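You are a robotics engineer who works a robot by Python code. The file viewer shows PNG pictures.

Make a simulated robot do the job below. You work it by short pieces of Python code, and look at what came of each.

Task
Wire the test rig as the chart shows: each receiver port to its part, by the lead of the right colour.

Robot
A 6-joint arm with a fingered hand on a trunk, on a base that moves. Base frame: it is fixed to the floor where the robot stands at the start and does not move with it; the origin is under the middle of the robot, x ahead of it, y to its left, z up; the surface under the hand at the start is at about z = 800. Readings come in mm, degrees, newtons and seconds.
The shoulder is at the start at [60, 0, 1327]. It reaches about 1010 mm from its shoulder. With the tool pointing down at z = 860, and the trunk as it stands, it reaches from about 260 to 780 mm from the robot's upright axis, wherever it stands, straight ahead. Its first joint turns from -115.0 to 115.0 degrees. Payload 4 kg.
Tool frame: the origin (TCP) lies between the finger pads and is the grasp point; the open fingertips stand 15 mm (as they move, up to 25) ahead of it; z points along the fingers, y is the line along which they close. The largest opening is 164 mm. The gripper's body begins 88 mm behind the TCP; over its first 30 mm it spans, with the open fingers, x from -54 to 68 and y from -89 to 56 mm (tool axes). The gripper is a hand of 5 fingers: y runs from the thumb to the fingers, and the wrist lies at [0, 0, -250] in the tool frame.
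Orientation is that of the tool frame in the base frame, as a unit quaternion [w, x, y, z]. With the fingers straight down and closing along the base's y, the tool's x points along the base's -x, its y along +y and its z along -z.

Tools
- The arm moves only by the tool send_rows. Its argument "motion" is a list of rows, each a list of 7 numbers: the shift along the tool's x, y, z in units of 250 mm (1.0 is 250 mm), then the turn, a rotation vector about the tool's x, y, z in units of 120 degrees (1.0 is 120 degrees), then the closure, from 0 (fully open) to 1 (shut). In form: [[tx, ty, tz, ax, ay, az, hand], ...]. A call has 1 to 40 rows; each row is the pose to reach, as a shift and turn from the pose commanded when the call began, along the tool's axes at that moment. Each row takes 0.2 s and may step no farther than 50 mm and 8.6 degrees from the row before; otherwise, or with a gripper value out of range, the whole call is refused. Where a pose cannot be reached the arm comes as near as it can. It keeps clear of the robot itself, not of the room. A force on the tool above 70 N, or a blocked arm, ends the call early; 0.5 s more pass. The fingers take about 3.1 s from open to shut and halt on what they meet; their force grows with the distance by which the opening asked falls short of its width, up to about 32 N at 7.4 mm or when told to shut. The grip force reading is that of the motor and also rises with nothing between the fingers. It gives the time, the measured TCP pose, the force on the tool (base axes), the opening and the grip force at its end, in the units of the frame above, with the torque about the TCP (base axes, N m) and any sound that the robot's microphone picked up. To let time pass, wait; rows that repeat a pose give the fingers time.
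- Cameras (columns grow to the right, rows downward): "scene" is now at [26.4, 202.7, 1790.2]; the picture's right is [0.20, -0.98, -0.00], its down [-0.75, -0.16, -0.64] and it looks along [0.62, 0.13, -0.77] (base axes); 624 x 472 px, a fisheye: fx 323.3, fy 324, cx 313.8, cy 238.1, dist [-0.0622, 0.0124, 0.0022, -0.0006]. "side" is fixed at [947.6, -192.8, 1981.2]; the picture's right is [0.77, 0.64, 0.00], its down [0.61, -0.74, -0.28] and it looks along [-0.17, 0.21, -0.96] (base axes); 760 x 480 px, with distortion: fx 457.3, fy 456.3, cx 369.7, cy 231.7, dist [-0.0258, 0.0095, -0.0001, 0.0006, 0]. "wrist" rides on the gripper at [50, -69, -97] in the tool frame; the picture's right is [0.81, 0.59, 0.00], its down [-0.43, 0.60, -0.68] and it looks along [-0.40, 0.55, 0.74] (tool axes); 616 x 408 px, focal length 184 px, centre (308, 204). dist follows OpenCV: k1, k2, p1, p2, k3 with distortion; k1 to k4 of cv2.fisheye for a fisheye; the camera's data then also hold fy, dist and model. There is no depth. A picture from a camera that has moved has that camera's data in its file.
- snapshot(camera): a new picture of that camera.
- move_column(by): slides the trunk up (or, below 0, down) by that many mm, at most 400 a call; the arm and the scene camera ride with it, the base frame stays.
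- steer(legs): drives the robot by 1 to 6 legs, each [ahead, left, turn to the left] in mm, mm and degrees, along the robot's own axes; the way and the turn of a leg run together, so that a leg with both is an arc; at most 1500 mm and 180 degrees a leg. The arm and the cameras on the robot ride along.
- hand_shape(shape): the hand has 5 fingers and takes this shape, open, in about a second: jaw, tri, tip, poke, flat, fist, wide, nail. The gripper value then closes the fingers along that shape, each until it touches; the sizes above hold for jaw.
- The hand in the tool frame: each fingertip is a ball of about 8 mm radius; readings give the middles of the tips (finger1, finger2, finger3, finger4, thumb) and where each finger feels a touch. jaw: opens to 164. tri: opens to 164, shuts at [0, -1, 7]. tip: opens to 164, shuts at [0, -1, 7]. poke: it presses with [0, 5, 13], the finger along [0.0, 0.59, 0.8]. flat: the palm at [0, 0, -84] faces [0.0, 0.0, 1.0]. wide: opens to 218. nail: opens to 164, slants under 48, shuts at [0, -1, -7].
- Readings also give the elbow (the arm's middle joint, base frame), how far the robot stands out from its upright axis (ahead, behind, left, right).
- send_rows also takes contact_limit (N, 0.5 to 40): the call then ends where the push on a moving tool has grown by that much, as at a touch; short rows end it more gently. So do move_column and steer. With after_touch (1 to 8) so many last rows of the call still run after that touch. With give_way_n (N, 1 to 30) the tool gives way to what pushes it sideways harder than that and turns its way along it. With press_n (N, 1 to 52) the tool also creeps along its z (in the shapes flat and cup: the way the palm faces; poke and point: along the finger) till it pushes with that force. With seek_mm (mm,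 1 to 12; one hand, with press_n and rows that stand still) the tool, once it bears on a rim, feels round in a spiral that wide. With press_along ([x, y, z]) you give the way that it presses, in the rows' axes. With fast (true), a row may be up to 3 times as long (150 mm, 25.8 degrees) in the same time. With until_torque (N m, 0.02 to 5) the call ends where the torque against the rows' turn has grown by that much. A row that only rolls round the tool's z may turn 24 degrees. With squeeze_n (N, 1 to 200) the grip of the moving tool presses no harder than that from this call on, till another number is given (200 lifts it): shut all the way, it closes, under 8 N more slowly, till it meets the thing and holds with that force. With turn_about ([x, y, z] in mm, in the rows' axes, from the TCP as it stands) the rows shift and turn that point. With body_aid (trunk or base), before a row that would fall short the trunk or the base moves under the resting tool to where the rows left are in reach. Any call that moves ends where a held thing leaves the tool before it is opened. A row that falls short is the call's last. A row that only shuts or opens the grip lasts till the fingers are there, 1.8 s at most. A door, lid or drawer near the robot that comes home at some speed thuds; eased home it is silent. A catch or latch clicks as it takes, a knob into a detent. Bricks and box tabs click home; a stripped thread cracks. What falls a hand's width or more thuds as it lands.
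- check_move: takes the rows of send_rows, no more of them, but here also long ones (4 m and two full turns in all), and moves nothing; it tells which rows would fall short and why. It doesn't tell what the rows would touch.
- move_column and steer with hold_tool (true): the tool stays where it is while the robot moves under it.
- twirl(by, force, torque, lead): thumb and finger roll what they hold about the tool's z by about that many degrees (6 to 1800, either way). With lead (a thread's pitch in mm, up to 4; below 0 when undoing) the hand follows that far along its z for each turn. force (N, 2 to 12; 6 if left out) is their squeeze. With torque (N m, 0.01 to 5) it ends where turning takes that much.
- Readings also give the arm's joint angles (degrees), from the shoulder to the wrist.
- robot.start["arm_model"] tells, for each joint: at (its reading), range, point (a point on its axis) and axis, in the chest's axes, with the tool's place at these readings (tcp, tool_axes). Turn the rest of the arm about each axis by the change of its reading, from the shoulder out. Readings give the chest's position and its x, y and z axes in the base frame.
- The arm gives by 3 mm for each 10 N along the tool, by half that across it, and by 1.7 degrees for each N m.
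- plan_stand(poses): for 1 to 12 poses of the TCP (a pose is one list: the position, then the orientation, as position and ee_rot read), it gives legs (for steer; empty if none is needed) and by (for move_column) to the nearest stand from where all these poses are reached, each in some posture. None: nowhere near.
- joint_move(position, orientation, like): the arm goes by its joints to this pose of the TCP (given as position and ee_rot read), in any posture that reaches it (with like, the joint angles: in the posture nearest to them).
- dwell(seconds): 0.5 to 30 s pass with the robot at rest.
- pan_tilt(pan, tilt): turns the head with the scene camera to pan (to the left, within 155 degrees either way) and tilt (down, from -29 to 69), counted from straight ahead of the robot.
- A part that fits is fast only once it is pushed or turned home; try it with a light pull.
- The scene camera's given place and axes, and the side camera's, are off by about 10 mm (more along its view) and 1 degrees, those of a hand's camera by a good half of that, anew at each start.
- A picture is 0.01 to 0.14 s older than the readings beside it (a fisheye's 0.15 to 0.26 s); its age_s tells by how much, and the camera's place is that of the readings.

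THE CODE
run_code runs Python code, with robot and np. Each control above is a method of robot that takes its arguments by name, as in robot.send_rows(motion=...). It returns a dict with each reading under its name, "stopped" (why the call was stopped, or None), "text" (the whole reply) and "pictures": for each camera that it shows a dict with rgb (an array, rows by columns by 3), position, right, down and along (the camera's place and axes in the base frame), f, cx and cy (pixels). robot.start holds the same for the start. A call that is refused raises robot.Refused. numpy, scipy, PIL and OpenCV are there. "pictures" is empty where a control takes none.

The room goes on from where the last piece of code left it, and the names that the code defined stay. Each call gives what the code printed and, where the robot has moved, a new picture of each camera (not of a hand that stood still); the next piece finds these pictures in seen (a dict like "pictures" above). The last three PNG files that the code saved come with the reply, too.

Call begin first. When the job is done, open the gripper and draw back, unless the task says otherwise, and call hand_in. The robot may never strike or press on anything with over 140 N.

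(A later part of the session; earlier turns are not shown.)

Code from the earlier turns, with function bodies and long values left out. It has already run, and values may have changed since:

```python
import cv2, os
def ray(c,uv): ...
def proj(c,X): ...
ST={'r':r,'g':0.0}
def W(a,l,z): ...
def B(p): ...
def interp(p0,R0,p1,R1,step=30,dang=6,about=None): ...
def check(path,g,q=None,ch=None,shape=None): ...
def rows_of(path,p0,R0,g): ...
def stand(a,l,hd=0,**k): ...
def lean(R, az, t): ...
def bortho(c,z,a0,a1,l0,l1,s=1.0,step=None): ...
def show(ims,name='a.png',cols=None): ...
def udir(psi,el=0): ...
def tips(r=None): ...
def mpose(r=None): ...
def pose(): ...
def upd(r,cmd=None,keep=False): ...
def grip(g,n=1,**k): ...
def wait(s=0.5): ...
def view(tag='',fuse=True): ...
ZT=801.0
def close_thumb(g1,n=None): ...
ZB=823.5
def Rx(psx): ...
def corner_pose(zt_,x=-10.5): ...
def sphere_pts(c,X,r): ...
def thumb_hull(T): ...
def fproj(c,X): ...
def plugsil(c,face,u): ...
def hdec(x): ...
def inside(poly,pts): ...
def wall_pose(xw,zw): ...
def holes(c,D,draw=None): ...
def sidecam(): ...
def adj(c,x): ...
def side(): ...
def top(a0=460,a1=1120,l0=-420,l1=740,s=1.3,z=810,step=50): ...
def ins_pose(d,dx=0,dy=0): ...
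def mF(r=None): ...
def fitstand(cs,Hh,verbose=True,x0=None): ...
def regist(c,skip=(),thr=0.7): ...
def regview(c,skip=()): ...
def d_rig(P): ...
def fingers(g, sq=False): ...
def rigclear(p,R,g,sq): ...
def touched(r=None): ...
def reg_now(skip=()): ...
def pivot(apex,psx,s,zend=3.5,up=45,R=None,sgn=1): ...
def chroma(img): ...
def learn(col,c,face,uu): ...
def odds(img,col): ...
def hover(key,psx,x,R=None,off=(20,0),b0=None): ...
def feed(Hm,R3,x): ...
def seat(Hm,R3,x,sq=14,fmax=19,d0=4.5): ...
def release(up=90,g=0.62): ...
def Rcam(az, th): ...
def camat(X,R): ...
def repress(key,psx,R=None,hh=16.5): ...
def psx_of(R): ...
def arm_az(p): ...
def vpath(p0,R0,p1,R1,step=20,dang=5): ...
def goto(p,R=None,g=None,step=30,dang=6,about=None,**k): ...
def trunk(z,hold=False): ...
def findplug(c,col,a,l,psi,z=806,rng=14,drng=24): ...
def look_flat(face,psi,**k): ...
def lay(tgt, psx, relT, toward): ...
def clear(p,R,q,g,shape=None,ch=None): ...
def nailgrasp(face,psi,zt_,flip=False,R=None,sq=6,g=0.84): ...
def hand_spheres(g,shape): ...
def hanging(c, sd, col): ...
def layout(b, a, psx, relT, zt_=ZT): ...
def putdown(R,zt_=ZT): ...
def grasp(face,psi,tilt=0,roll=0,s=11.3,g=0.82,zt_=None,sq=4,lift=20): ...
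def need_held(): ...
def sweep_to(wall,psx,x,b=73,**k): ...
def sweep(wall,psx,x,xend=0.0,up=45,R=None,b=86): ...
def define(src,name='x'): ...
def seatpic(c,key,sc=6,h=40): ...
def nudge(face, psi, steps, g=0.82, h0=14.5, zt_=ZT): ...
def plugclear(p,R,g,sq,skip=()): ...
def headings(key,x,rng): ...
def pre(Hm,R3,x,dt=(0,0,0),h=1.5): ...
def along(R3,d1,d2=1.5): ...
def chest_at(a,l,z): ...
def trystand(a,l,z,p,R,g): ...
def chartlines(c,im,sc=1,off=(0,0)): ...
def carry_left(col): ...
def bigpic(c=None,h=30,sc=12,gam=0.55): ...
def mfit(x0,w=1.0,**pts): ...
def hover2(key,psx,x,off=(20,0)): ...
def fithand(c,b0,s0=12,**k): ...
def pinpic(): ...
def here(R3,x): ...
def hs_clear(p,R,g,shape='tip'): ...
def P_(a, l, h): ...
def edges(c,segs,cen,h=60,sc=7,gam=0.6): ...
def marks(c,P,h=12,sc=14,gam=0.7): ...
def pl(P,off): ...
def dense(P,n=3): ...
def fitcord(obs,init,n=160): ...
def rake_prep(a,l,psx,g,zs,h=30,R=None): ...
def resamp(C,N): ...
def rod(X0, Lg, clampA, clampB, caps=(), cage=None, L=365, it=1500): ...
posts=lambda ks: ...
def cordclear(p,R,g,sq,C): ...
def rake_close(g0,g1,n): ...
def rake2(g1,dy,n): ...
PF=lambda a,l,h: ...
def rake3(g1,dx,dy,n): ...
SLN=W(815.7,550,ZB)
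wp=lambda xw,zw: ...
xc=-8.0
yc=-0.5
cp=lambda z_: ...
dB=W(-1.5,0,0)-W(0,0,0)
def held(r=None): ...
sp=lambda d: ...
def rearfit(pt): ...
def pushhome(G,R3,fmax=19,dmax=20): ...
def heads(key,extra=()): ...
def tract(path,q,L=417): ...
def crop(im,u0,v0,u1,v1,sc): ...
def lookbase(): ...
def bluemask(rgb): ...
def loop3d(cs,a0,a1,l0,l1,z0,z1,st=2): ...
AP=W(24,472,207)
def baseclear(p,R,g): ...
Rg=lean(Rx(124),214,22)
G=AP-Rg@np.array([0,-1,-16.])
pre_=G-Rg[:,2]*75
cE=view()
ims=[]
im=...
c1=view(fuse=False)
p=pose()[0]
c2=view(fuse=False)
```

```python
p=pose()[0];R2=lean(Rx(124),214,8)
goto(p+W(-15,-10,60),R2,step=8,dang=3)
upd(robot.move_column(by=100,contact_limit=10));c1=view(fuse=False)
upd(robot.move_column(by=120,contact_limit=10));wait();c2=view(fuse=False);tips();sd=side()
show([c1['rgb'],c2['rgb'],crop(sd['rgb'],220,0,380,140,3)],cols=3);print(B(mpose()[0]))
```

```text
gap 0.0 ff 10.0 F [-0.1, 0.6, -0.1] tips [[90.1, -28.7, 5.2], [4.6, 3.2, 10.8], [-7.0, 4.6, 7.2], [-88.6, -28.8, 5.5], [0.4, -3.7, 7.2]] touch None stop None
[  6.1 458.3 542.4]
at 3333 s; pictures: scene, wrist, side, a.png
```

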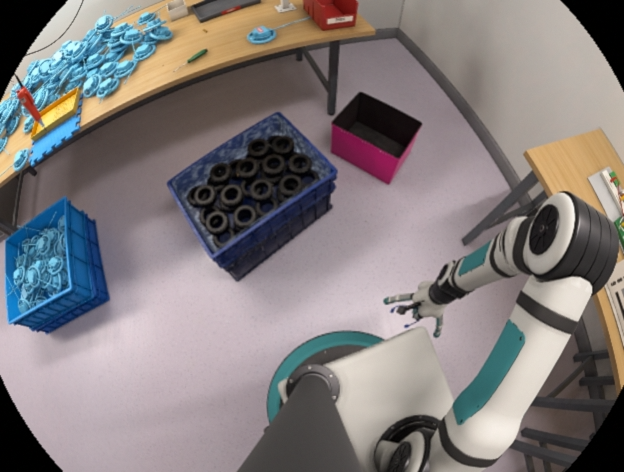

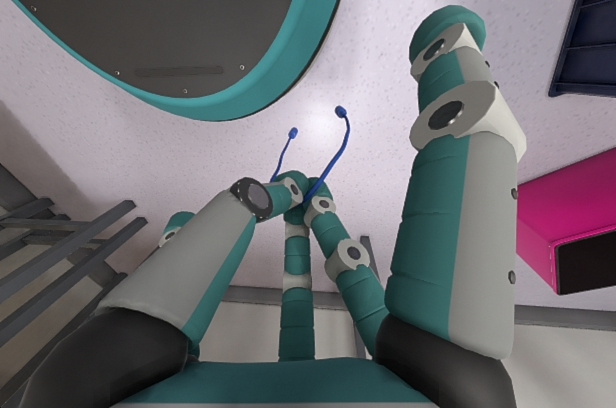

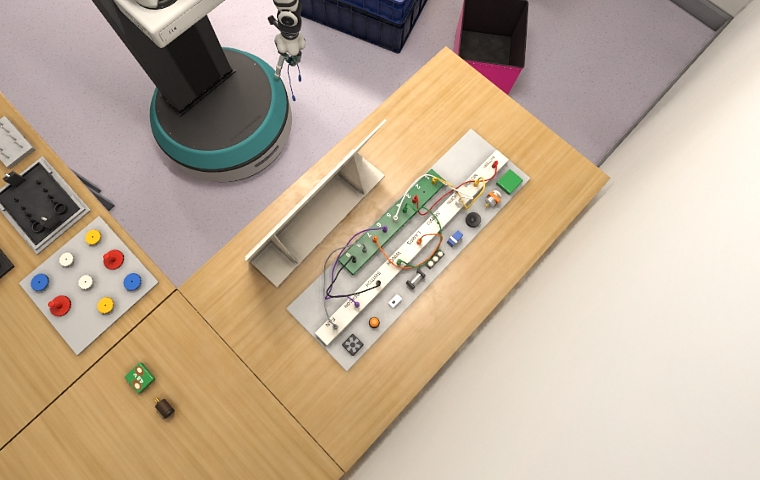

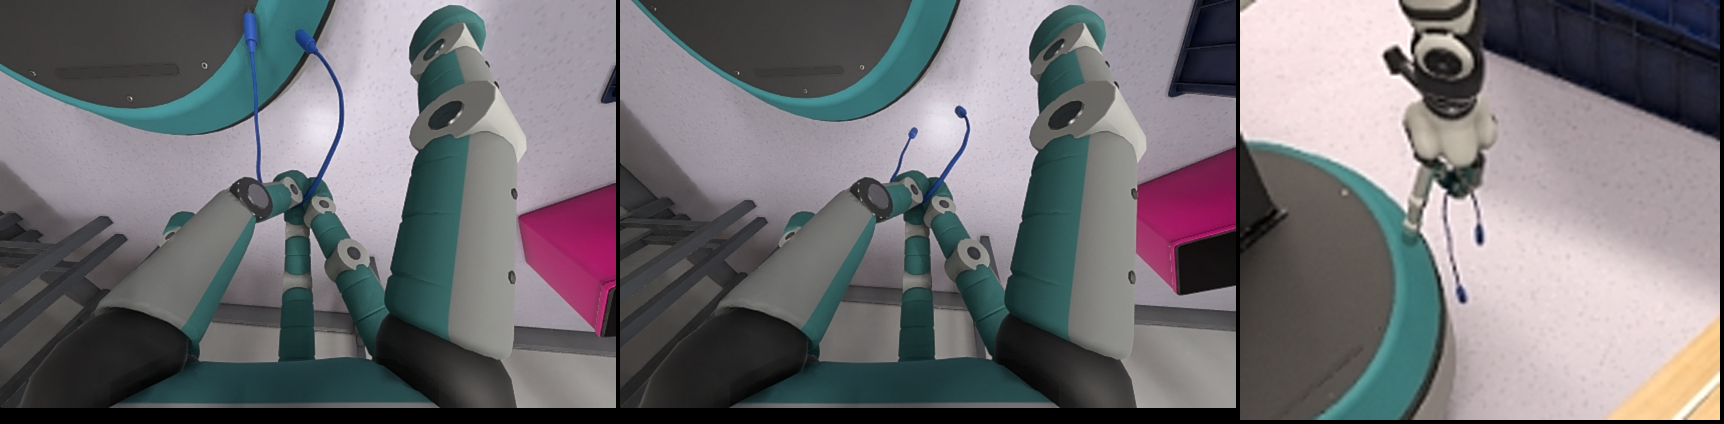

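```python
upd(robot.move_column(by=310));c1=view(fuse=False)
goto(W(50,430,1110),Rx(110),step=18,dang=4);wait();c2=view(fuse=False);tips()
show([c1['rgb'],c2['rgb']]);print(B(mpose()[0]),ST['r']['chest position'])
```

```text
gap 0.0 ff 10.0 F [-0.2, 0.5, -0.7] tips [[90.1, -28.7, 5.2], [4.6, 3.2, 10.8], [-7.0, 4.6, 7.2], [-88.6, -28.8, 5.5], [0.4, -3.7, 7.2]] touch None stop None
[  47.8  432.  1110.5] [-256.8, 233.1, 1311.1]
at 3342 s; pictures: scene, wrist, side, a.png
```

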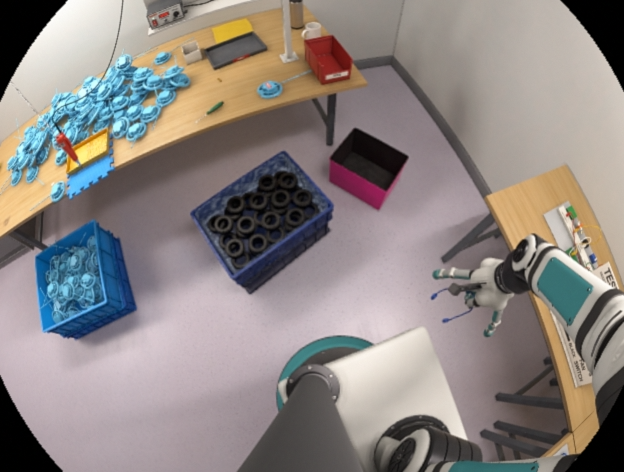

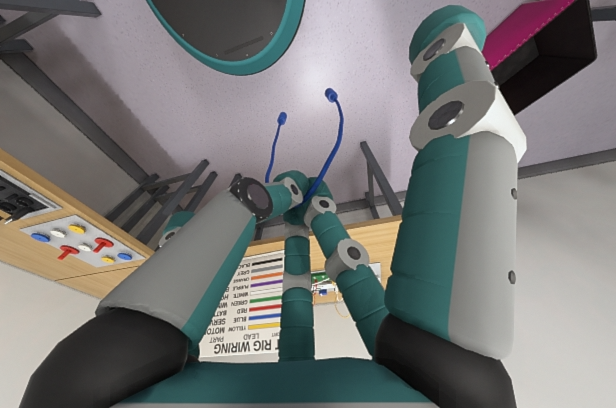

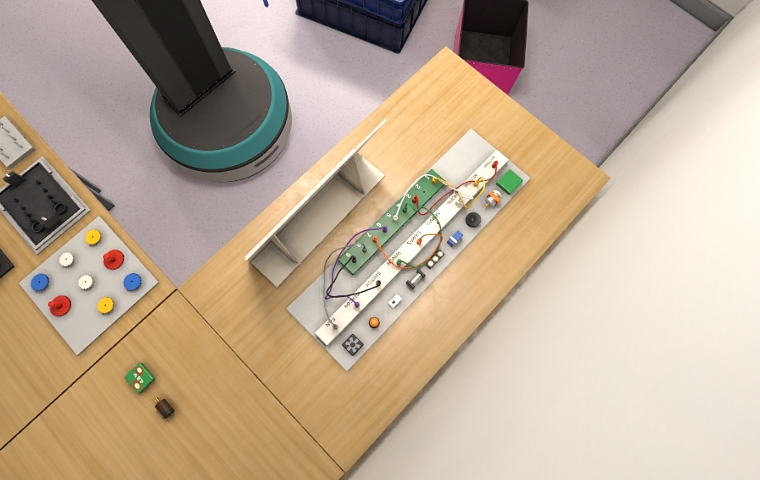

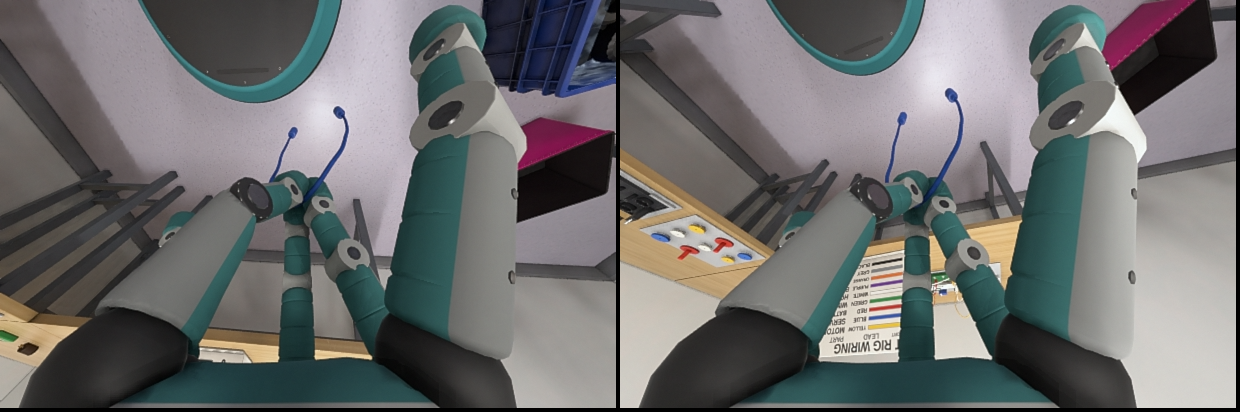

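```python
upd(robot.pan_tilt(pan=15,tilt=58),keep=True)
stand(215,290,contact_limit=15);ST['floor']=False
print(B(mpose()[0]))
goto(W(690,490,1075),Rx(90),step=12,dang=3);wait(2);c1=view();sd=side()
show([c1['rgb'],crop(sd['rgb'],400,0,560,180,3)])
```

```text
stand [229.3 293.3] 0.40000000000000036 None
[ 550.   514.3 1109.5]
at 3365 s; pictures: scene, wrist, side, a.png
```

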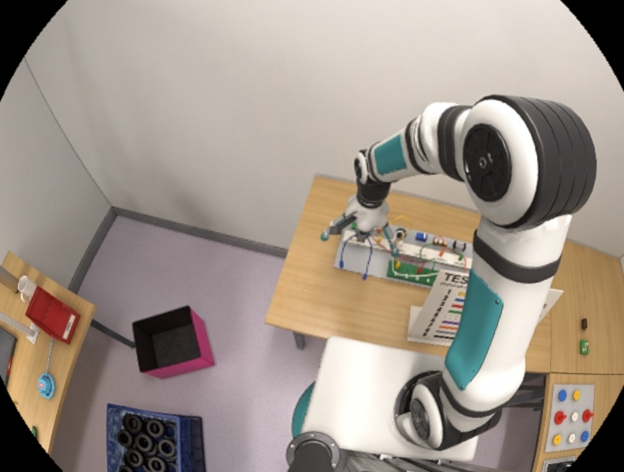

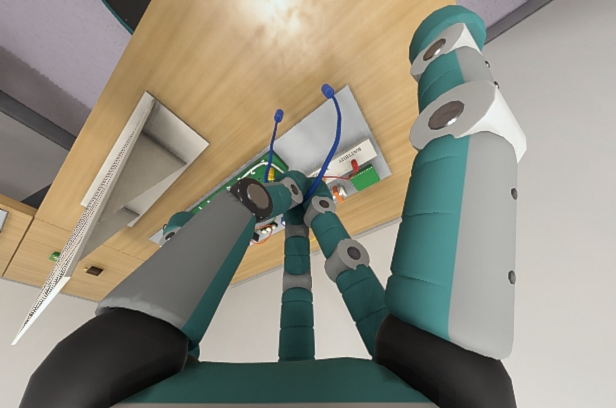

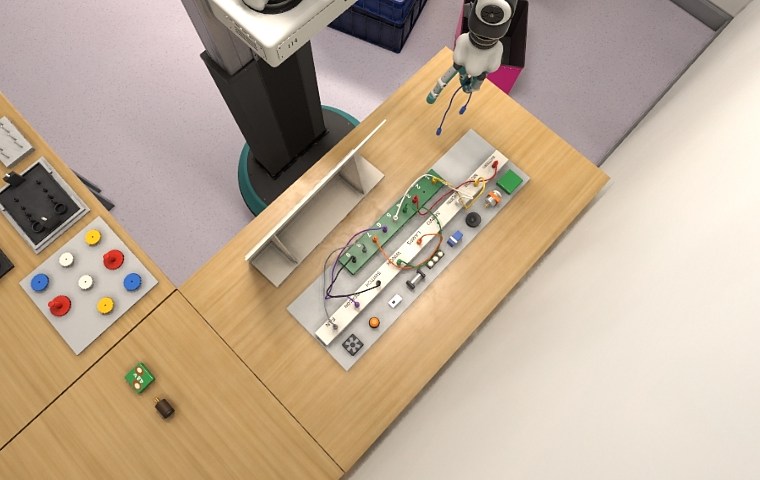

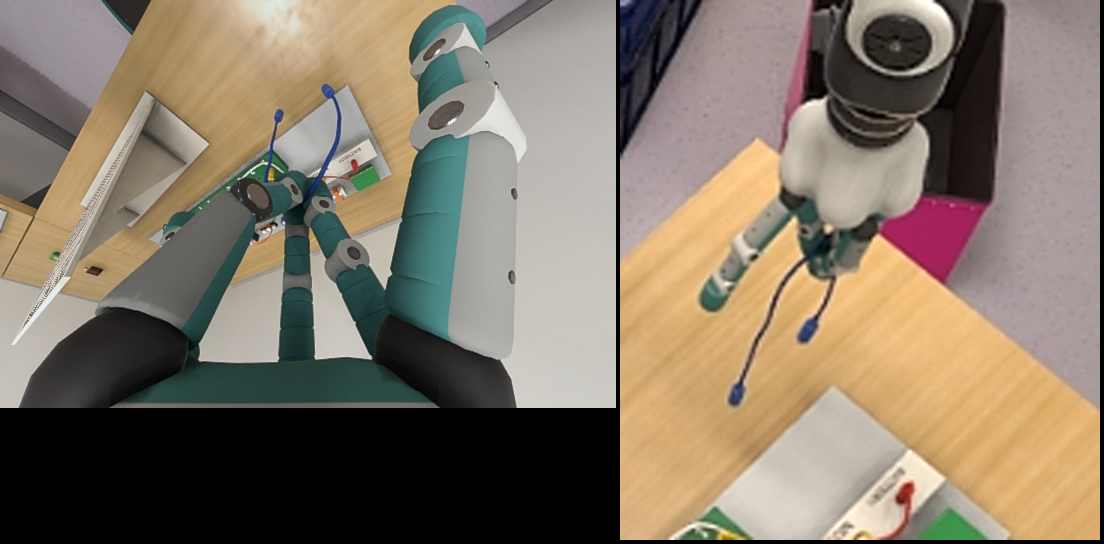

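```python
def tri2(obs):
    A=np.zeros((3,3));b=np.zeros(3)
    for c_,uv in obs:
        d=ray(c_,uv)[0];d/=np.linalg.norm(d);M=np.eye(3)-np.outer(d,d);A+=M;b+=M@np.array(c_['position'],float)
    X=np.linalg.solve(A,b);return B(X),[np.round(proj(c_,X[None])[0]-uv,1) for c_,uv in obs]
print(tri2([(c1,(278,116)),(sd,(438.7,131.7))]),tri2([(c1,(328,91)),(sd,(462.7,110))]),B(mpose()[0]))
```

```text
(array([675.5, 452.7, 870.5]), [array([0.5, 0.2]), array([-0.3, -0.1])]) (array([685.4, 532.3, 898.1]), [array([0.1, 0. ]), array([-0., -0.])]) [ 689.2  491.1 1074.4]
at 3365 s; pictures: none, as the robot has not moved
```

```python
R=Rx(90)
goto(W(705,485,1035),R,step=6);wait(1)
pts=[(697,1012),(680,985),(640,930),(580,875),(520,842),(492,826)]
ims=[]
for i,(a_,z_) in enumerate(pts):
    goto(W(a_,485,z_),R,step=7)
    if i in (1,3,5): ims.append(top(440,800,300,720,s=1.4,z=806))
show(ims)
```

```text
at 3380 s; pictures: scene, wrist, side, a.png
```

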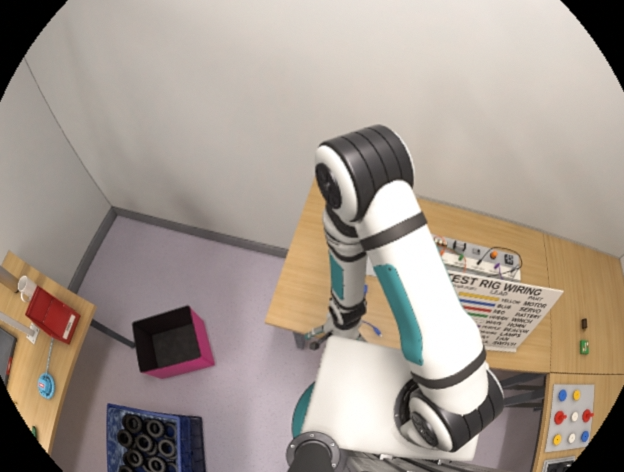

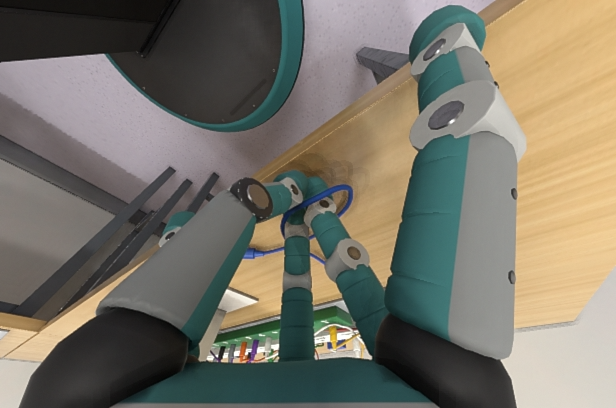

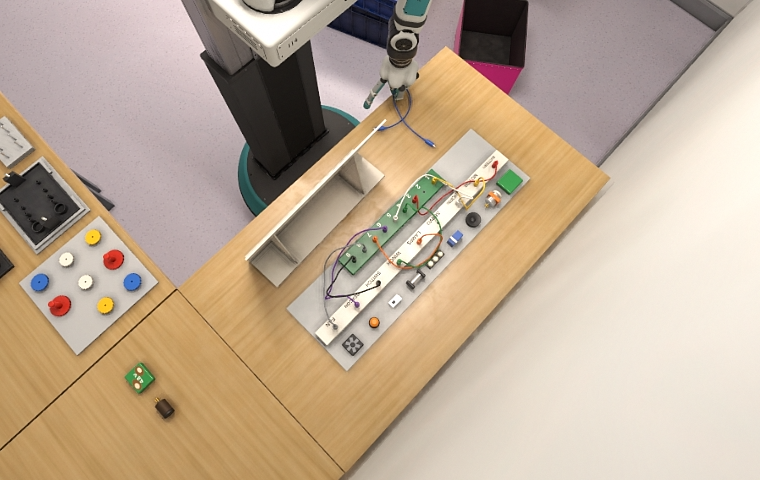

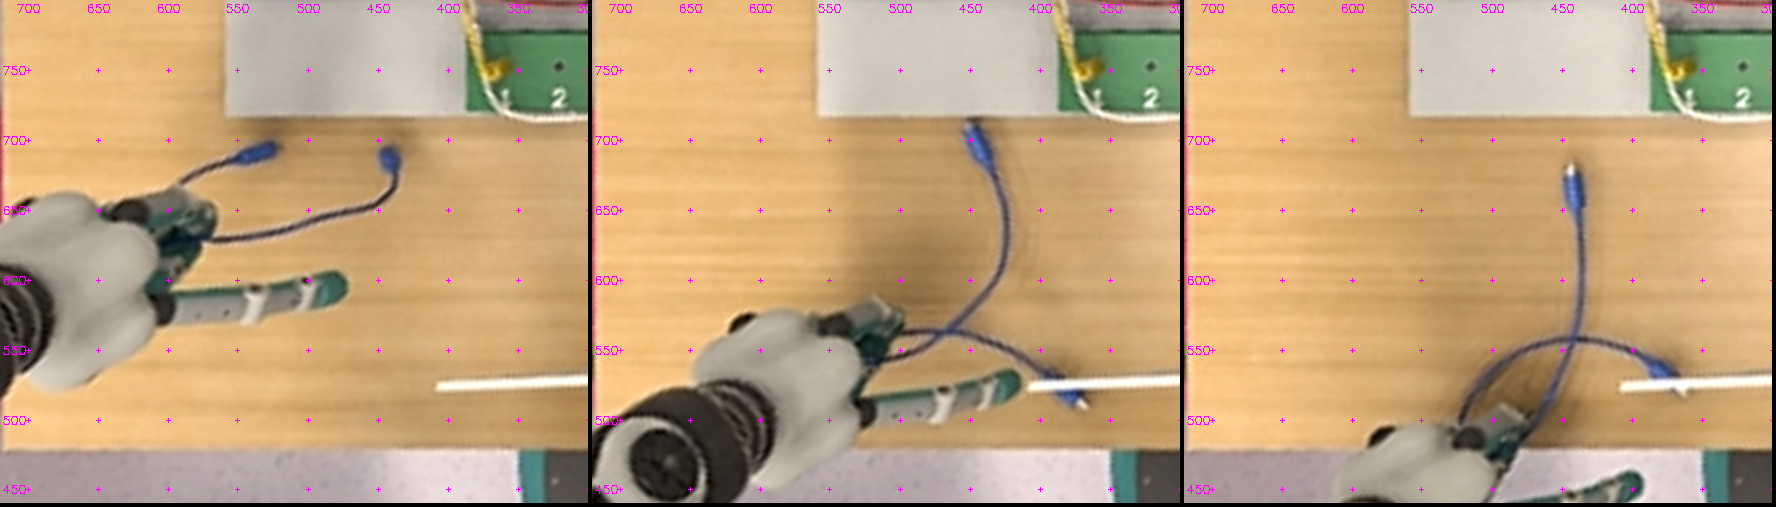

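```python
ims=[top(440,800,300,720,s=1.2,z=806)]
goto(W(560,560,828),Rx(55),step=7,dang=3);ims.append(top(440,800,300,720,s=1.2,z=806))
goto(W(620,630,828),Rx(20),step=7,dang=3);wait(1);ims.append(top(440,800,300,720,s=1.2,z=806))
show(ims)
```

```text
at 3391 s; pictures: scene, wrist, side, a.png
```

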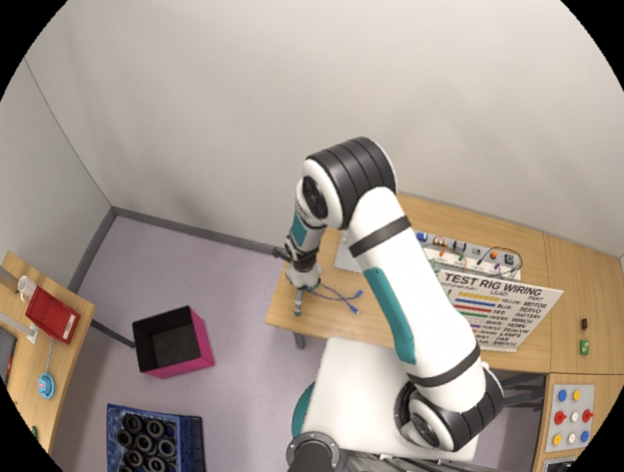

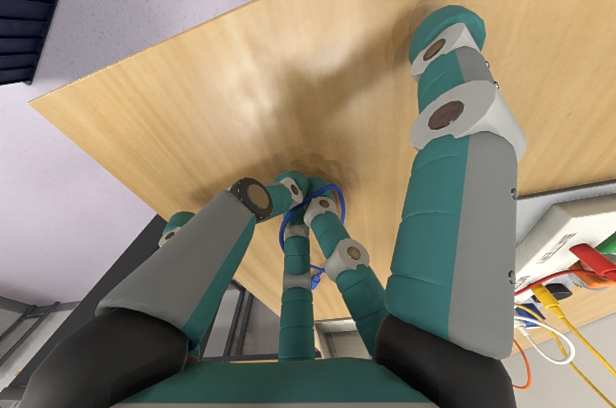

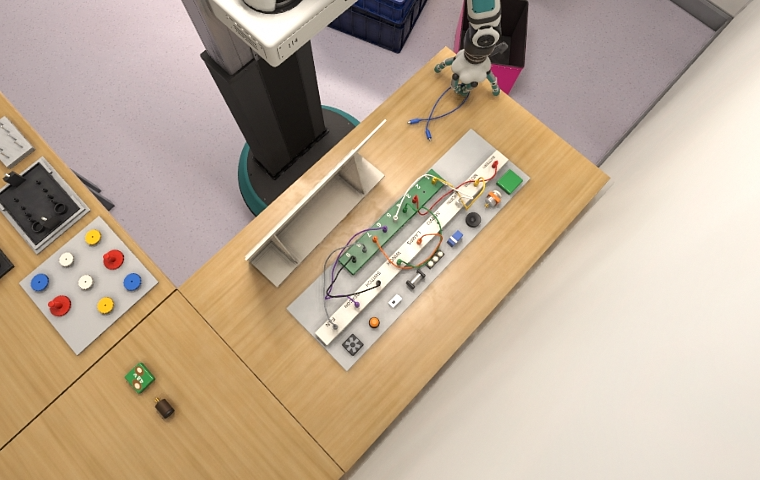

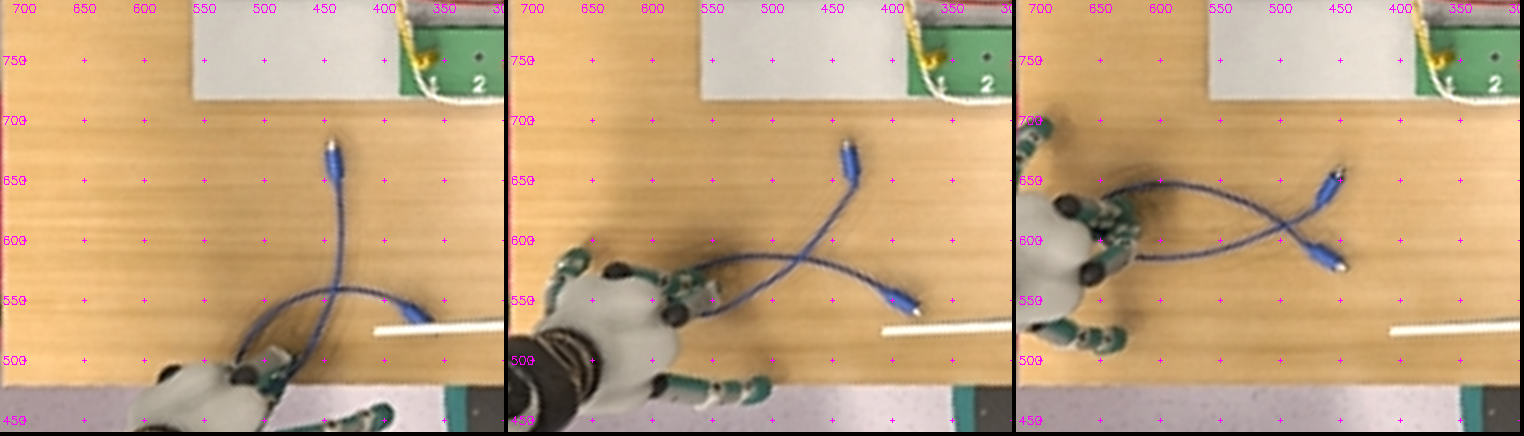

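```python
R=Rx(20);goto(W(620,630,820),R,step=4)
grip(0.86,2,squeeze_n=200);grip(0.74,2);c1=view(fuse=False)
goto(W(620,632,880),R,step=8);ims=[top(440,800,300,720,s=1.2,z=806)]
goto(W(640,640,960),R,step=20);wait(2);ims.append(top(440,800,300,720,s=1.2,z=806))
show([c1['rgb']]+ims)
```

```text
at 3400 s; pictures: scene, wrist, side, a.png
```

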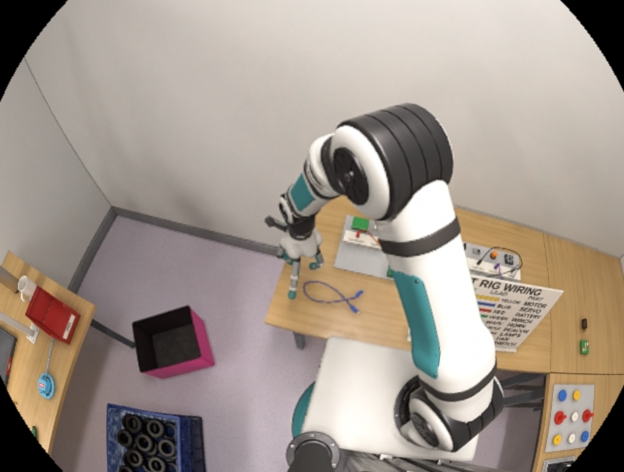

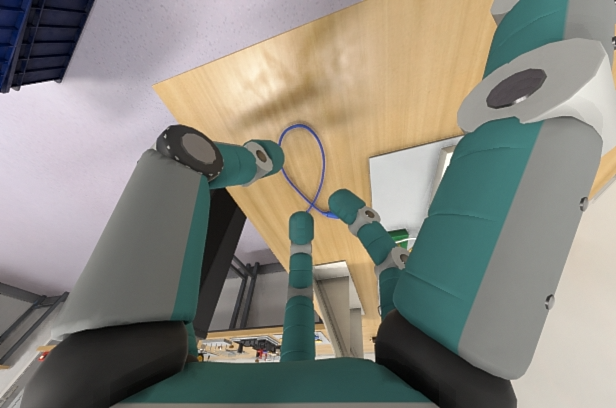

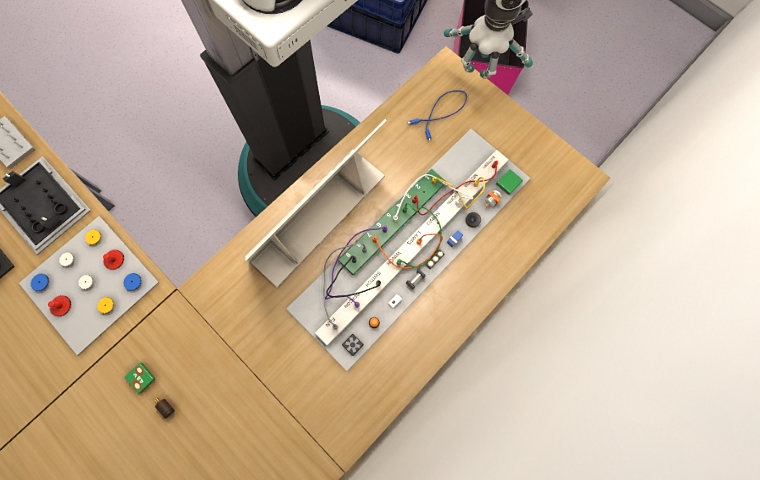

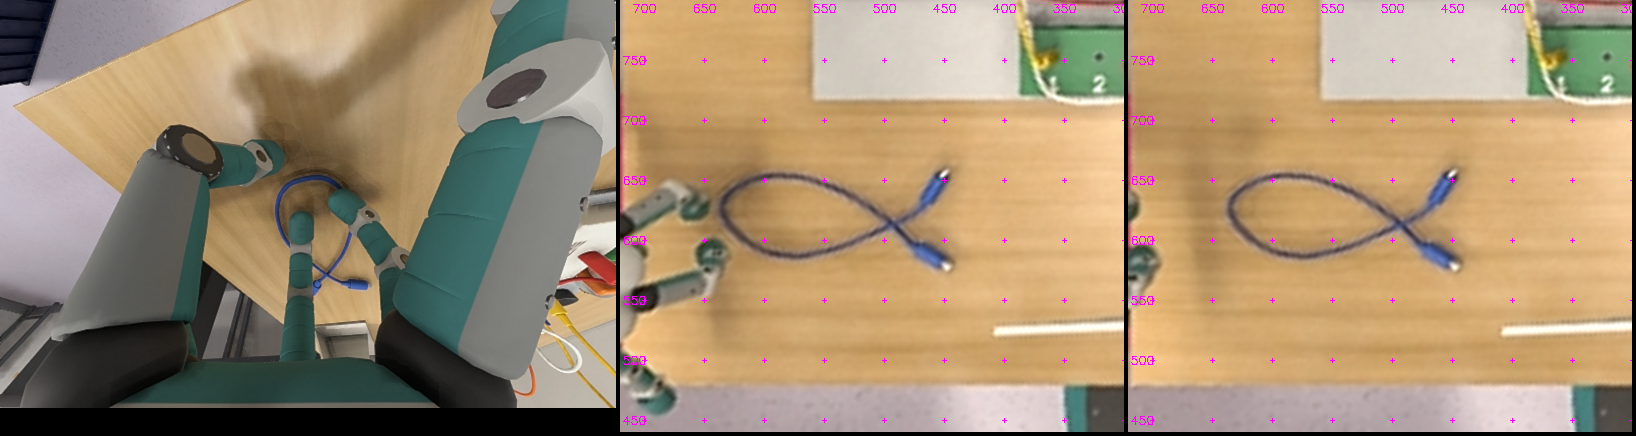

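```python
print(B(SLN),B(dB),xc,yc,ST.get('off'))
```

```text
[815.7 550.  823.5] [-1.5  0.   0. ] -8.0 -0.5 None
at 3400 s; pictures: none, as the robot has not moved
```

```python
R1=lean(Rx(151),331,6);xc=-8;yc=-0.5;dB=W(0,0,0)-W(0,0,0)
cp=lambda z_:(SLN+dB-R1@np.array([xc,yc,z_]),R1)
goto(W(760,580,950),Rx(151),step=25,dang=7,g=0.8)
goto(*cp(60),step=15);goto(*cp(28),step=8);wait();c=view()
segs=[(SLN,SLN+W(0,-40,0)),(SLN,SLN+W(41.8,0,0)),(SLN+W(41.8,0,0),SLN+W(41.8,-40,0))]
show([edges(c,segs,SLN+W(10,-5,0),h=60,sc=7),bortho(c,ZB,795,875,510,580,s=10,step=10)])
```

```text
at 3408 s; pictures: scene, wrist, side, a.png
```

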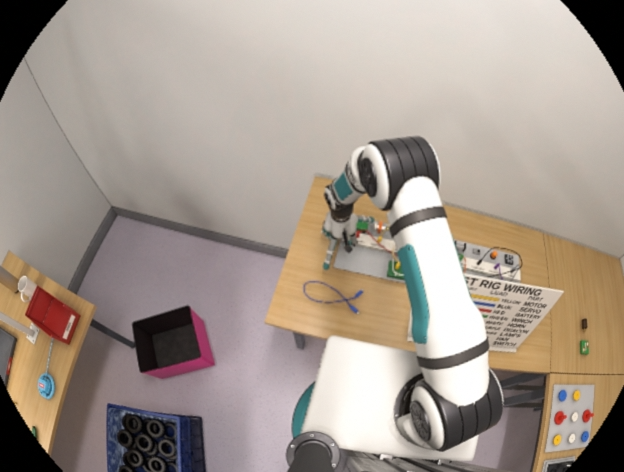

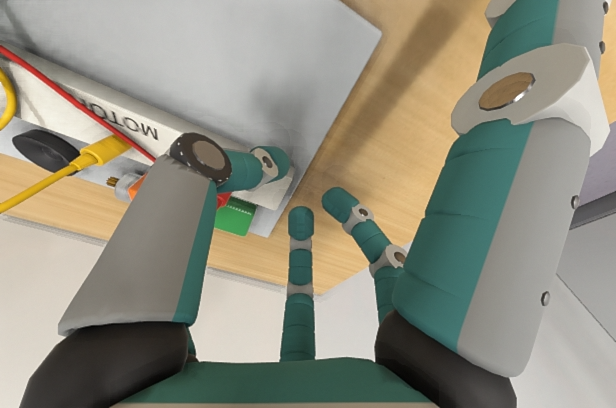

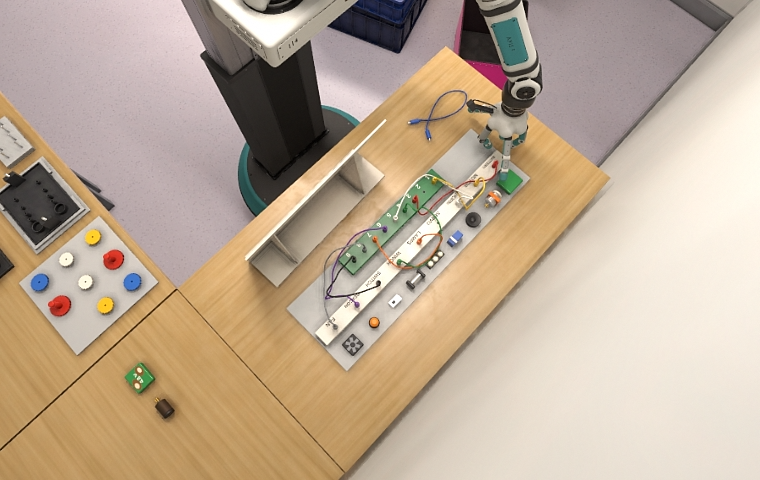

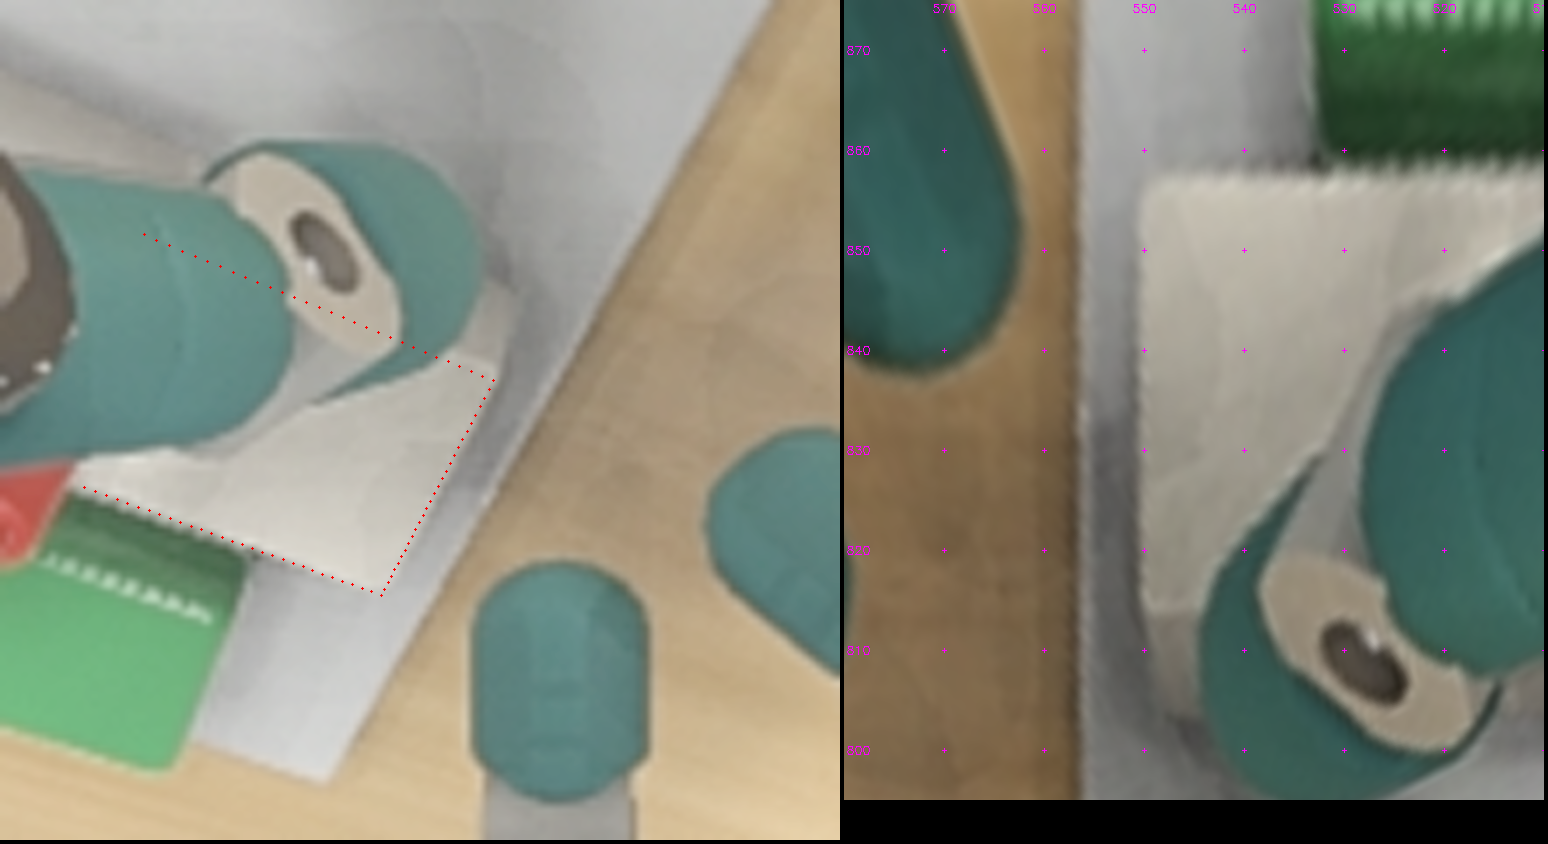

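```python
dB=W(-1.9,0.3,0)-W(0,0,0)
goto(*cp(130),step=15)
goto(W(650,470,940),Rx(325),step=25,dang=7,g=0.72)
face,psi,im=look_flat(W(650,453,806),325,rng=8,drng=16)
show([im,view(fuse=False)['rgb']])
```

```text
plug [652.4 452.5 806. ] 329.3 0.375
at 3419 s; pictures: scene, wrist, side, a.png
```

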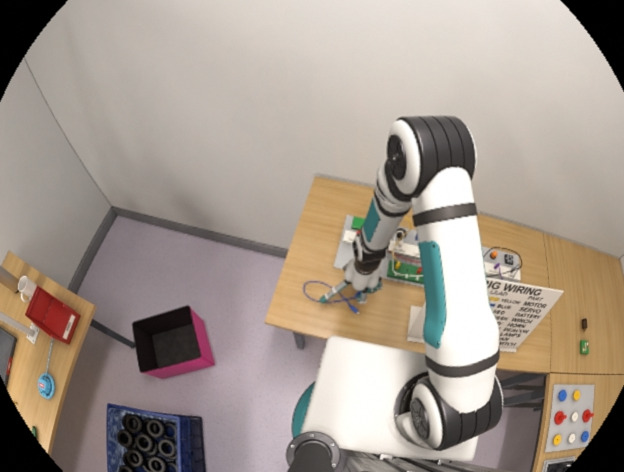

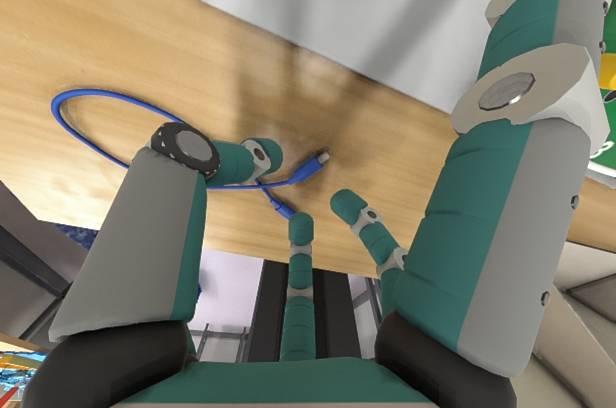

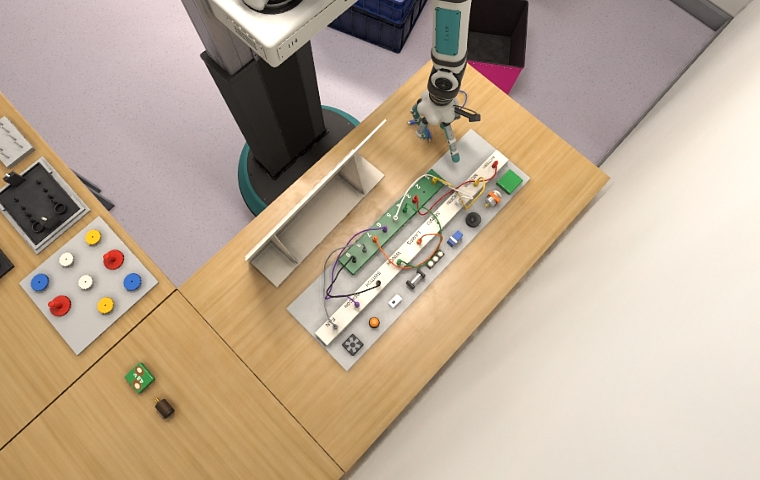

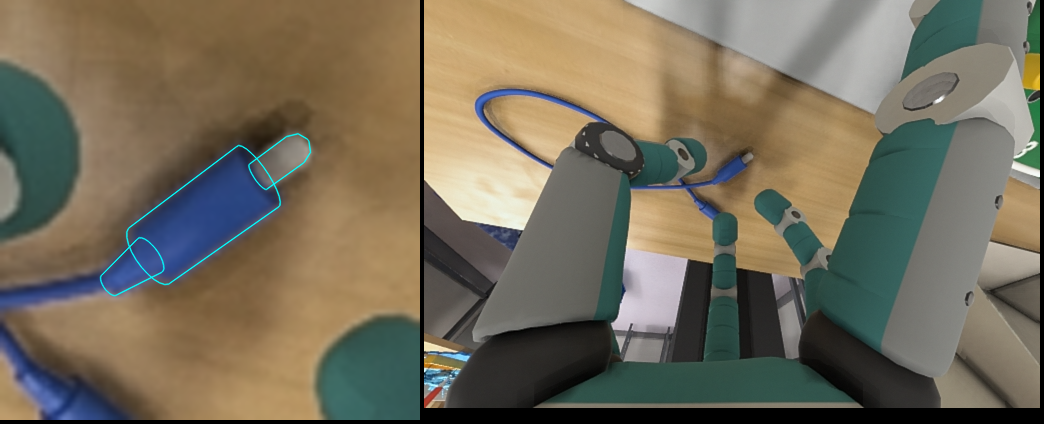

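```python
u=udir(psi);print(rigclear(np.r_[(face-12*u)[:2],ZT+9.5]-Rx(psi)@np.array([0,-1.4,6.5]),Rx(psi),0.84,False))
x,ims=grasp(face,psi,s=12,g=0.84,lift=14)
need_held()
goto(W(660,490,865),Rx(psi+10),step=10,dang=4)
goto(W(720,570,875),Rx(90),step=12,dang=6.5);need_held()
goto(*cp(50),step=12,dang=6.5);need_held();goto(*cp(24),step=7);wait();c=view(fuse=False);tips()
show([ims[0],bigpic(c,h=36,sc=9),top(440,900,300,720,s=1.2,z=806)])
```

```text
[ 0.5 12.5]
rig clear [ 0.5 12.5] [ 0.5 -0.5]
STOPPED stopped in row 8: the force on the tool changed by as much as was aske
tips down at [7.2 7.7 8.2]
gap 9.4 ff 4.1 F [-0.6, -0.3, -0.3] tips [[98.2, -31.7, 1.4], [8.6, 10.3, 6.9], [-7.1, 11.3, 6.7], [-98.0, -32.3, -0.4], [0.5, -13.1, 7.5]] touch [None, [6.2, 4.6, 8.9], [-7.5, 5.0, 7.4], None, [0.6, -6.9, 8.9]] stop None
gap 8.3 ff 3.7 F [-0.8, -0.4, -0.3] tips [[97.3, -30.5, 0.7], [7.8, 11.0, 7.1], [-6.6, 10.8, 7.2], [-98.0, -32.3, -0.4], [0.9, -12.5, 6.1]] touch [None, [6.0, 5.8, 8.3], [-5.2, 5.5, 9.3], None, [0.1, -7.1, 9.0]] stop None
at 3438 s; pictures: scene, wrist, side, a.png
```

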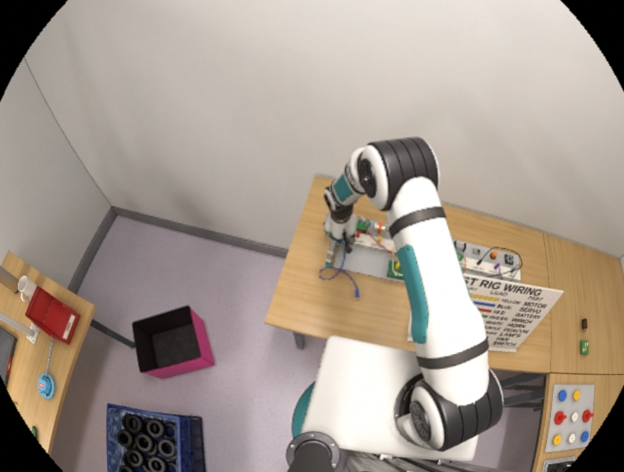

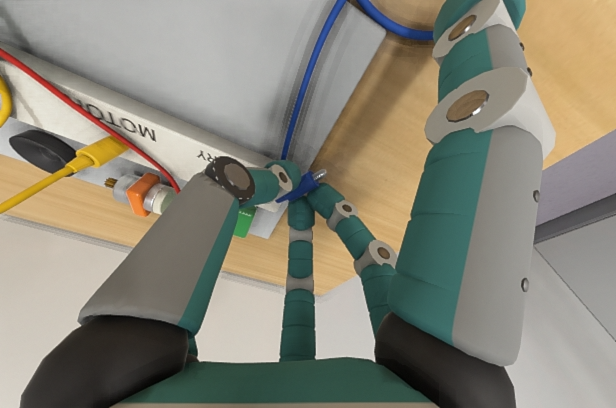

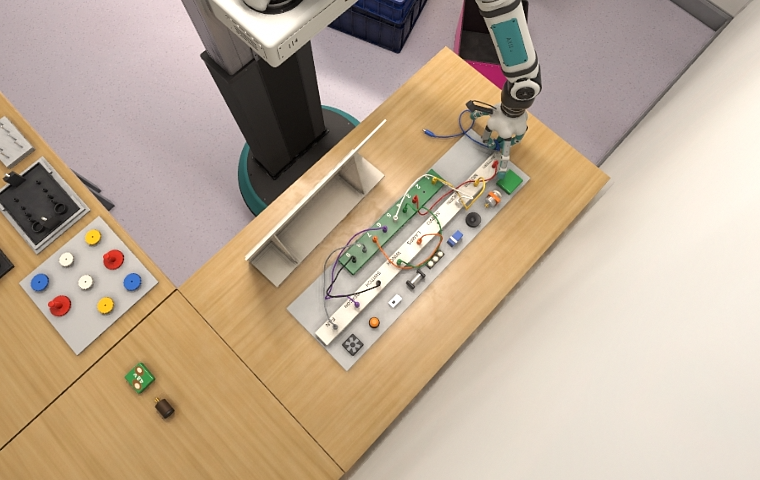

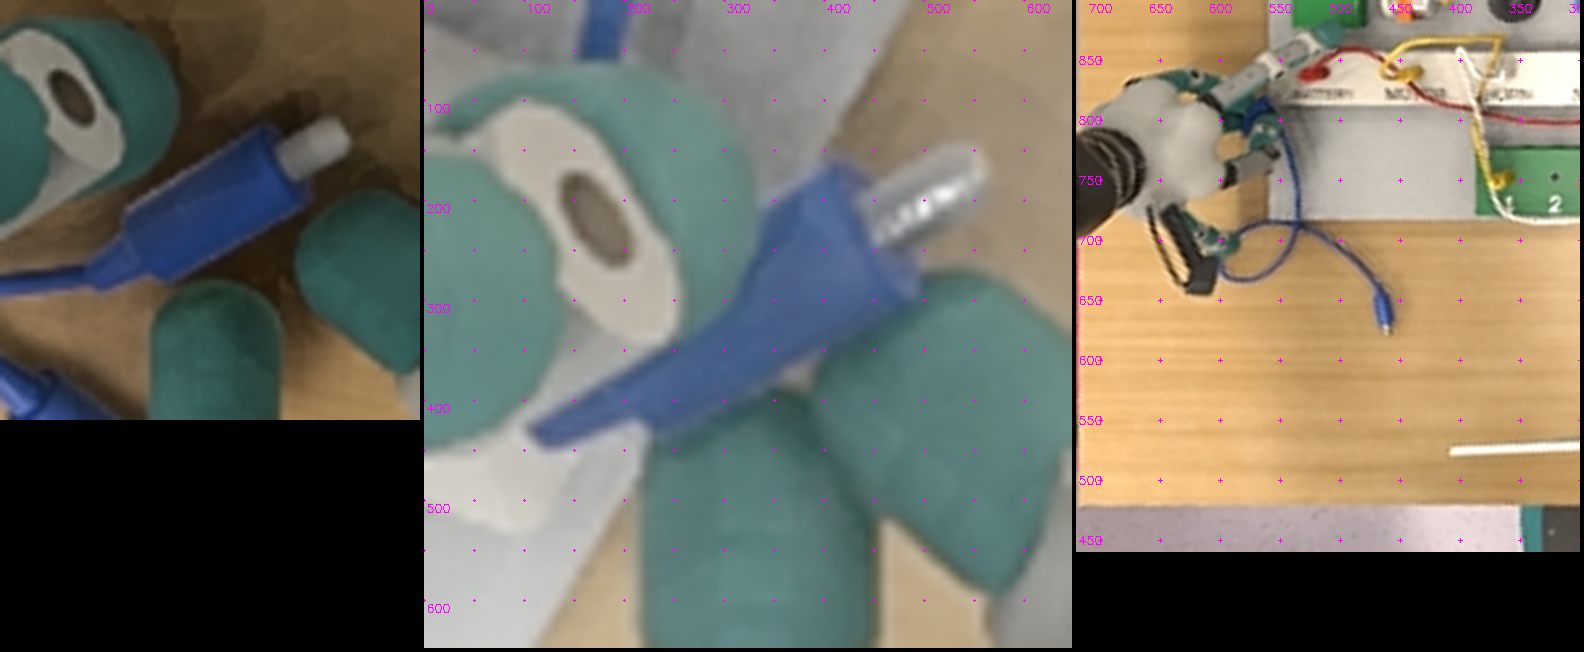

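```python
x,im=mfit([0,0,4,12.5,0.],w=1,ball=(533,180),face=(447,230),cone=(113,436))
f_,u_=hdec(x);xc=-8.3;yc=float(np.clip((f_-(f_[0]-xc)/u_[0]*u_)[1],-2.0,0.5));print(yc)
ims=[]
for z_ in (16,13.5,11.5):
    r=goto(*cp(z_),step=1.5,contact_limit=6,minc=(10,5,-10));wait();print(z_,mF(),ST['r']['finger_gap']);ims.append(bigpic(view(fuse=False),h=36,sc=9))
tips();show(ims)
```

```text
mfit [ 0.9 -0.4  4.1 12.6  0.3] 0.5 tip [22.5 -1.2 10.9] centre [-0.1 -1.  10.6]
-0.947731702826717
16 [-0.9  0.1  0.4] 8.3
13.5 [-1.8  0.2  4.5] 8.8
11.5 [-3.4  0.2  4.6] 8.7
gap 8.7 ff 3.9 F [-3.8, 0.5, 4.4] tips [[97.3, -30.5, 0.7], [7.8, 11.0, 7.1], [-5.5, 9.8, 7.3], [-98.0, -32.3, -0.4], [0.9, -12.5, 6.1]] touch [None, [5.0, 5.7, 8.3], [-5.1, 6.2, 6.6], None, [-0.3, -8.7, 8.2]] stop None
at 3444 s; pictures: scene, wrist, side, a.png
```

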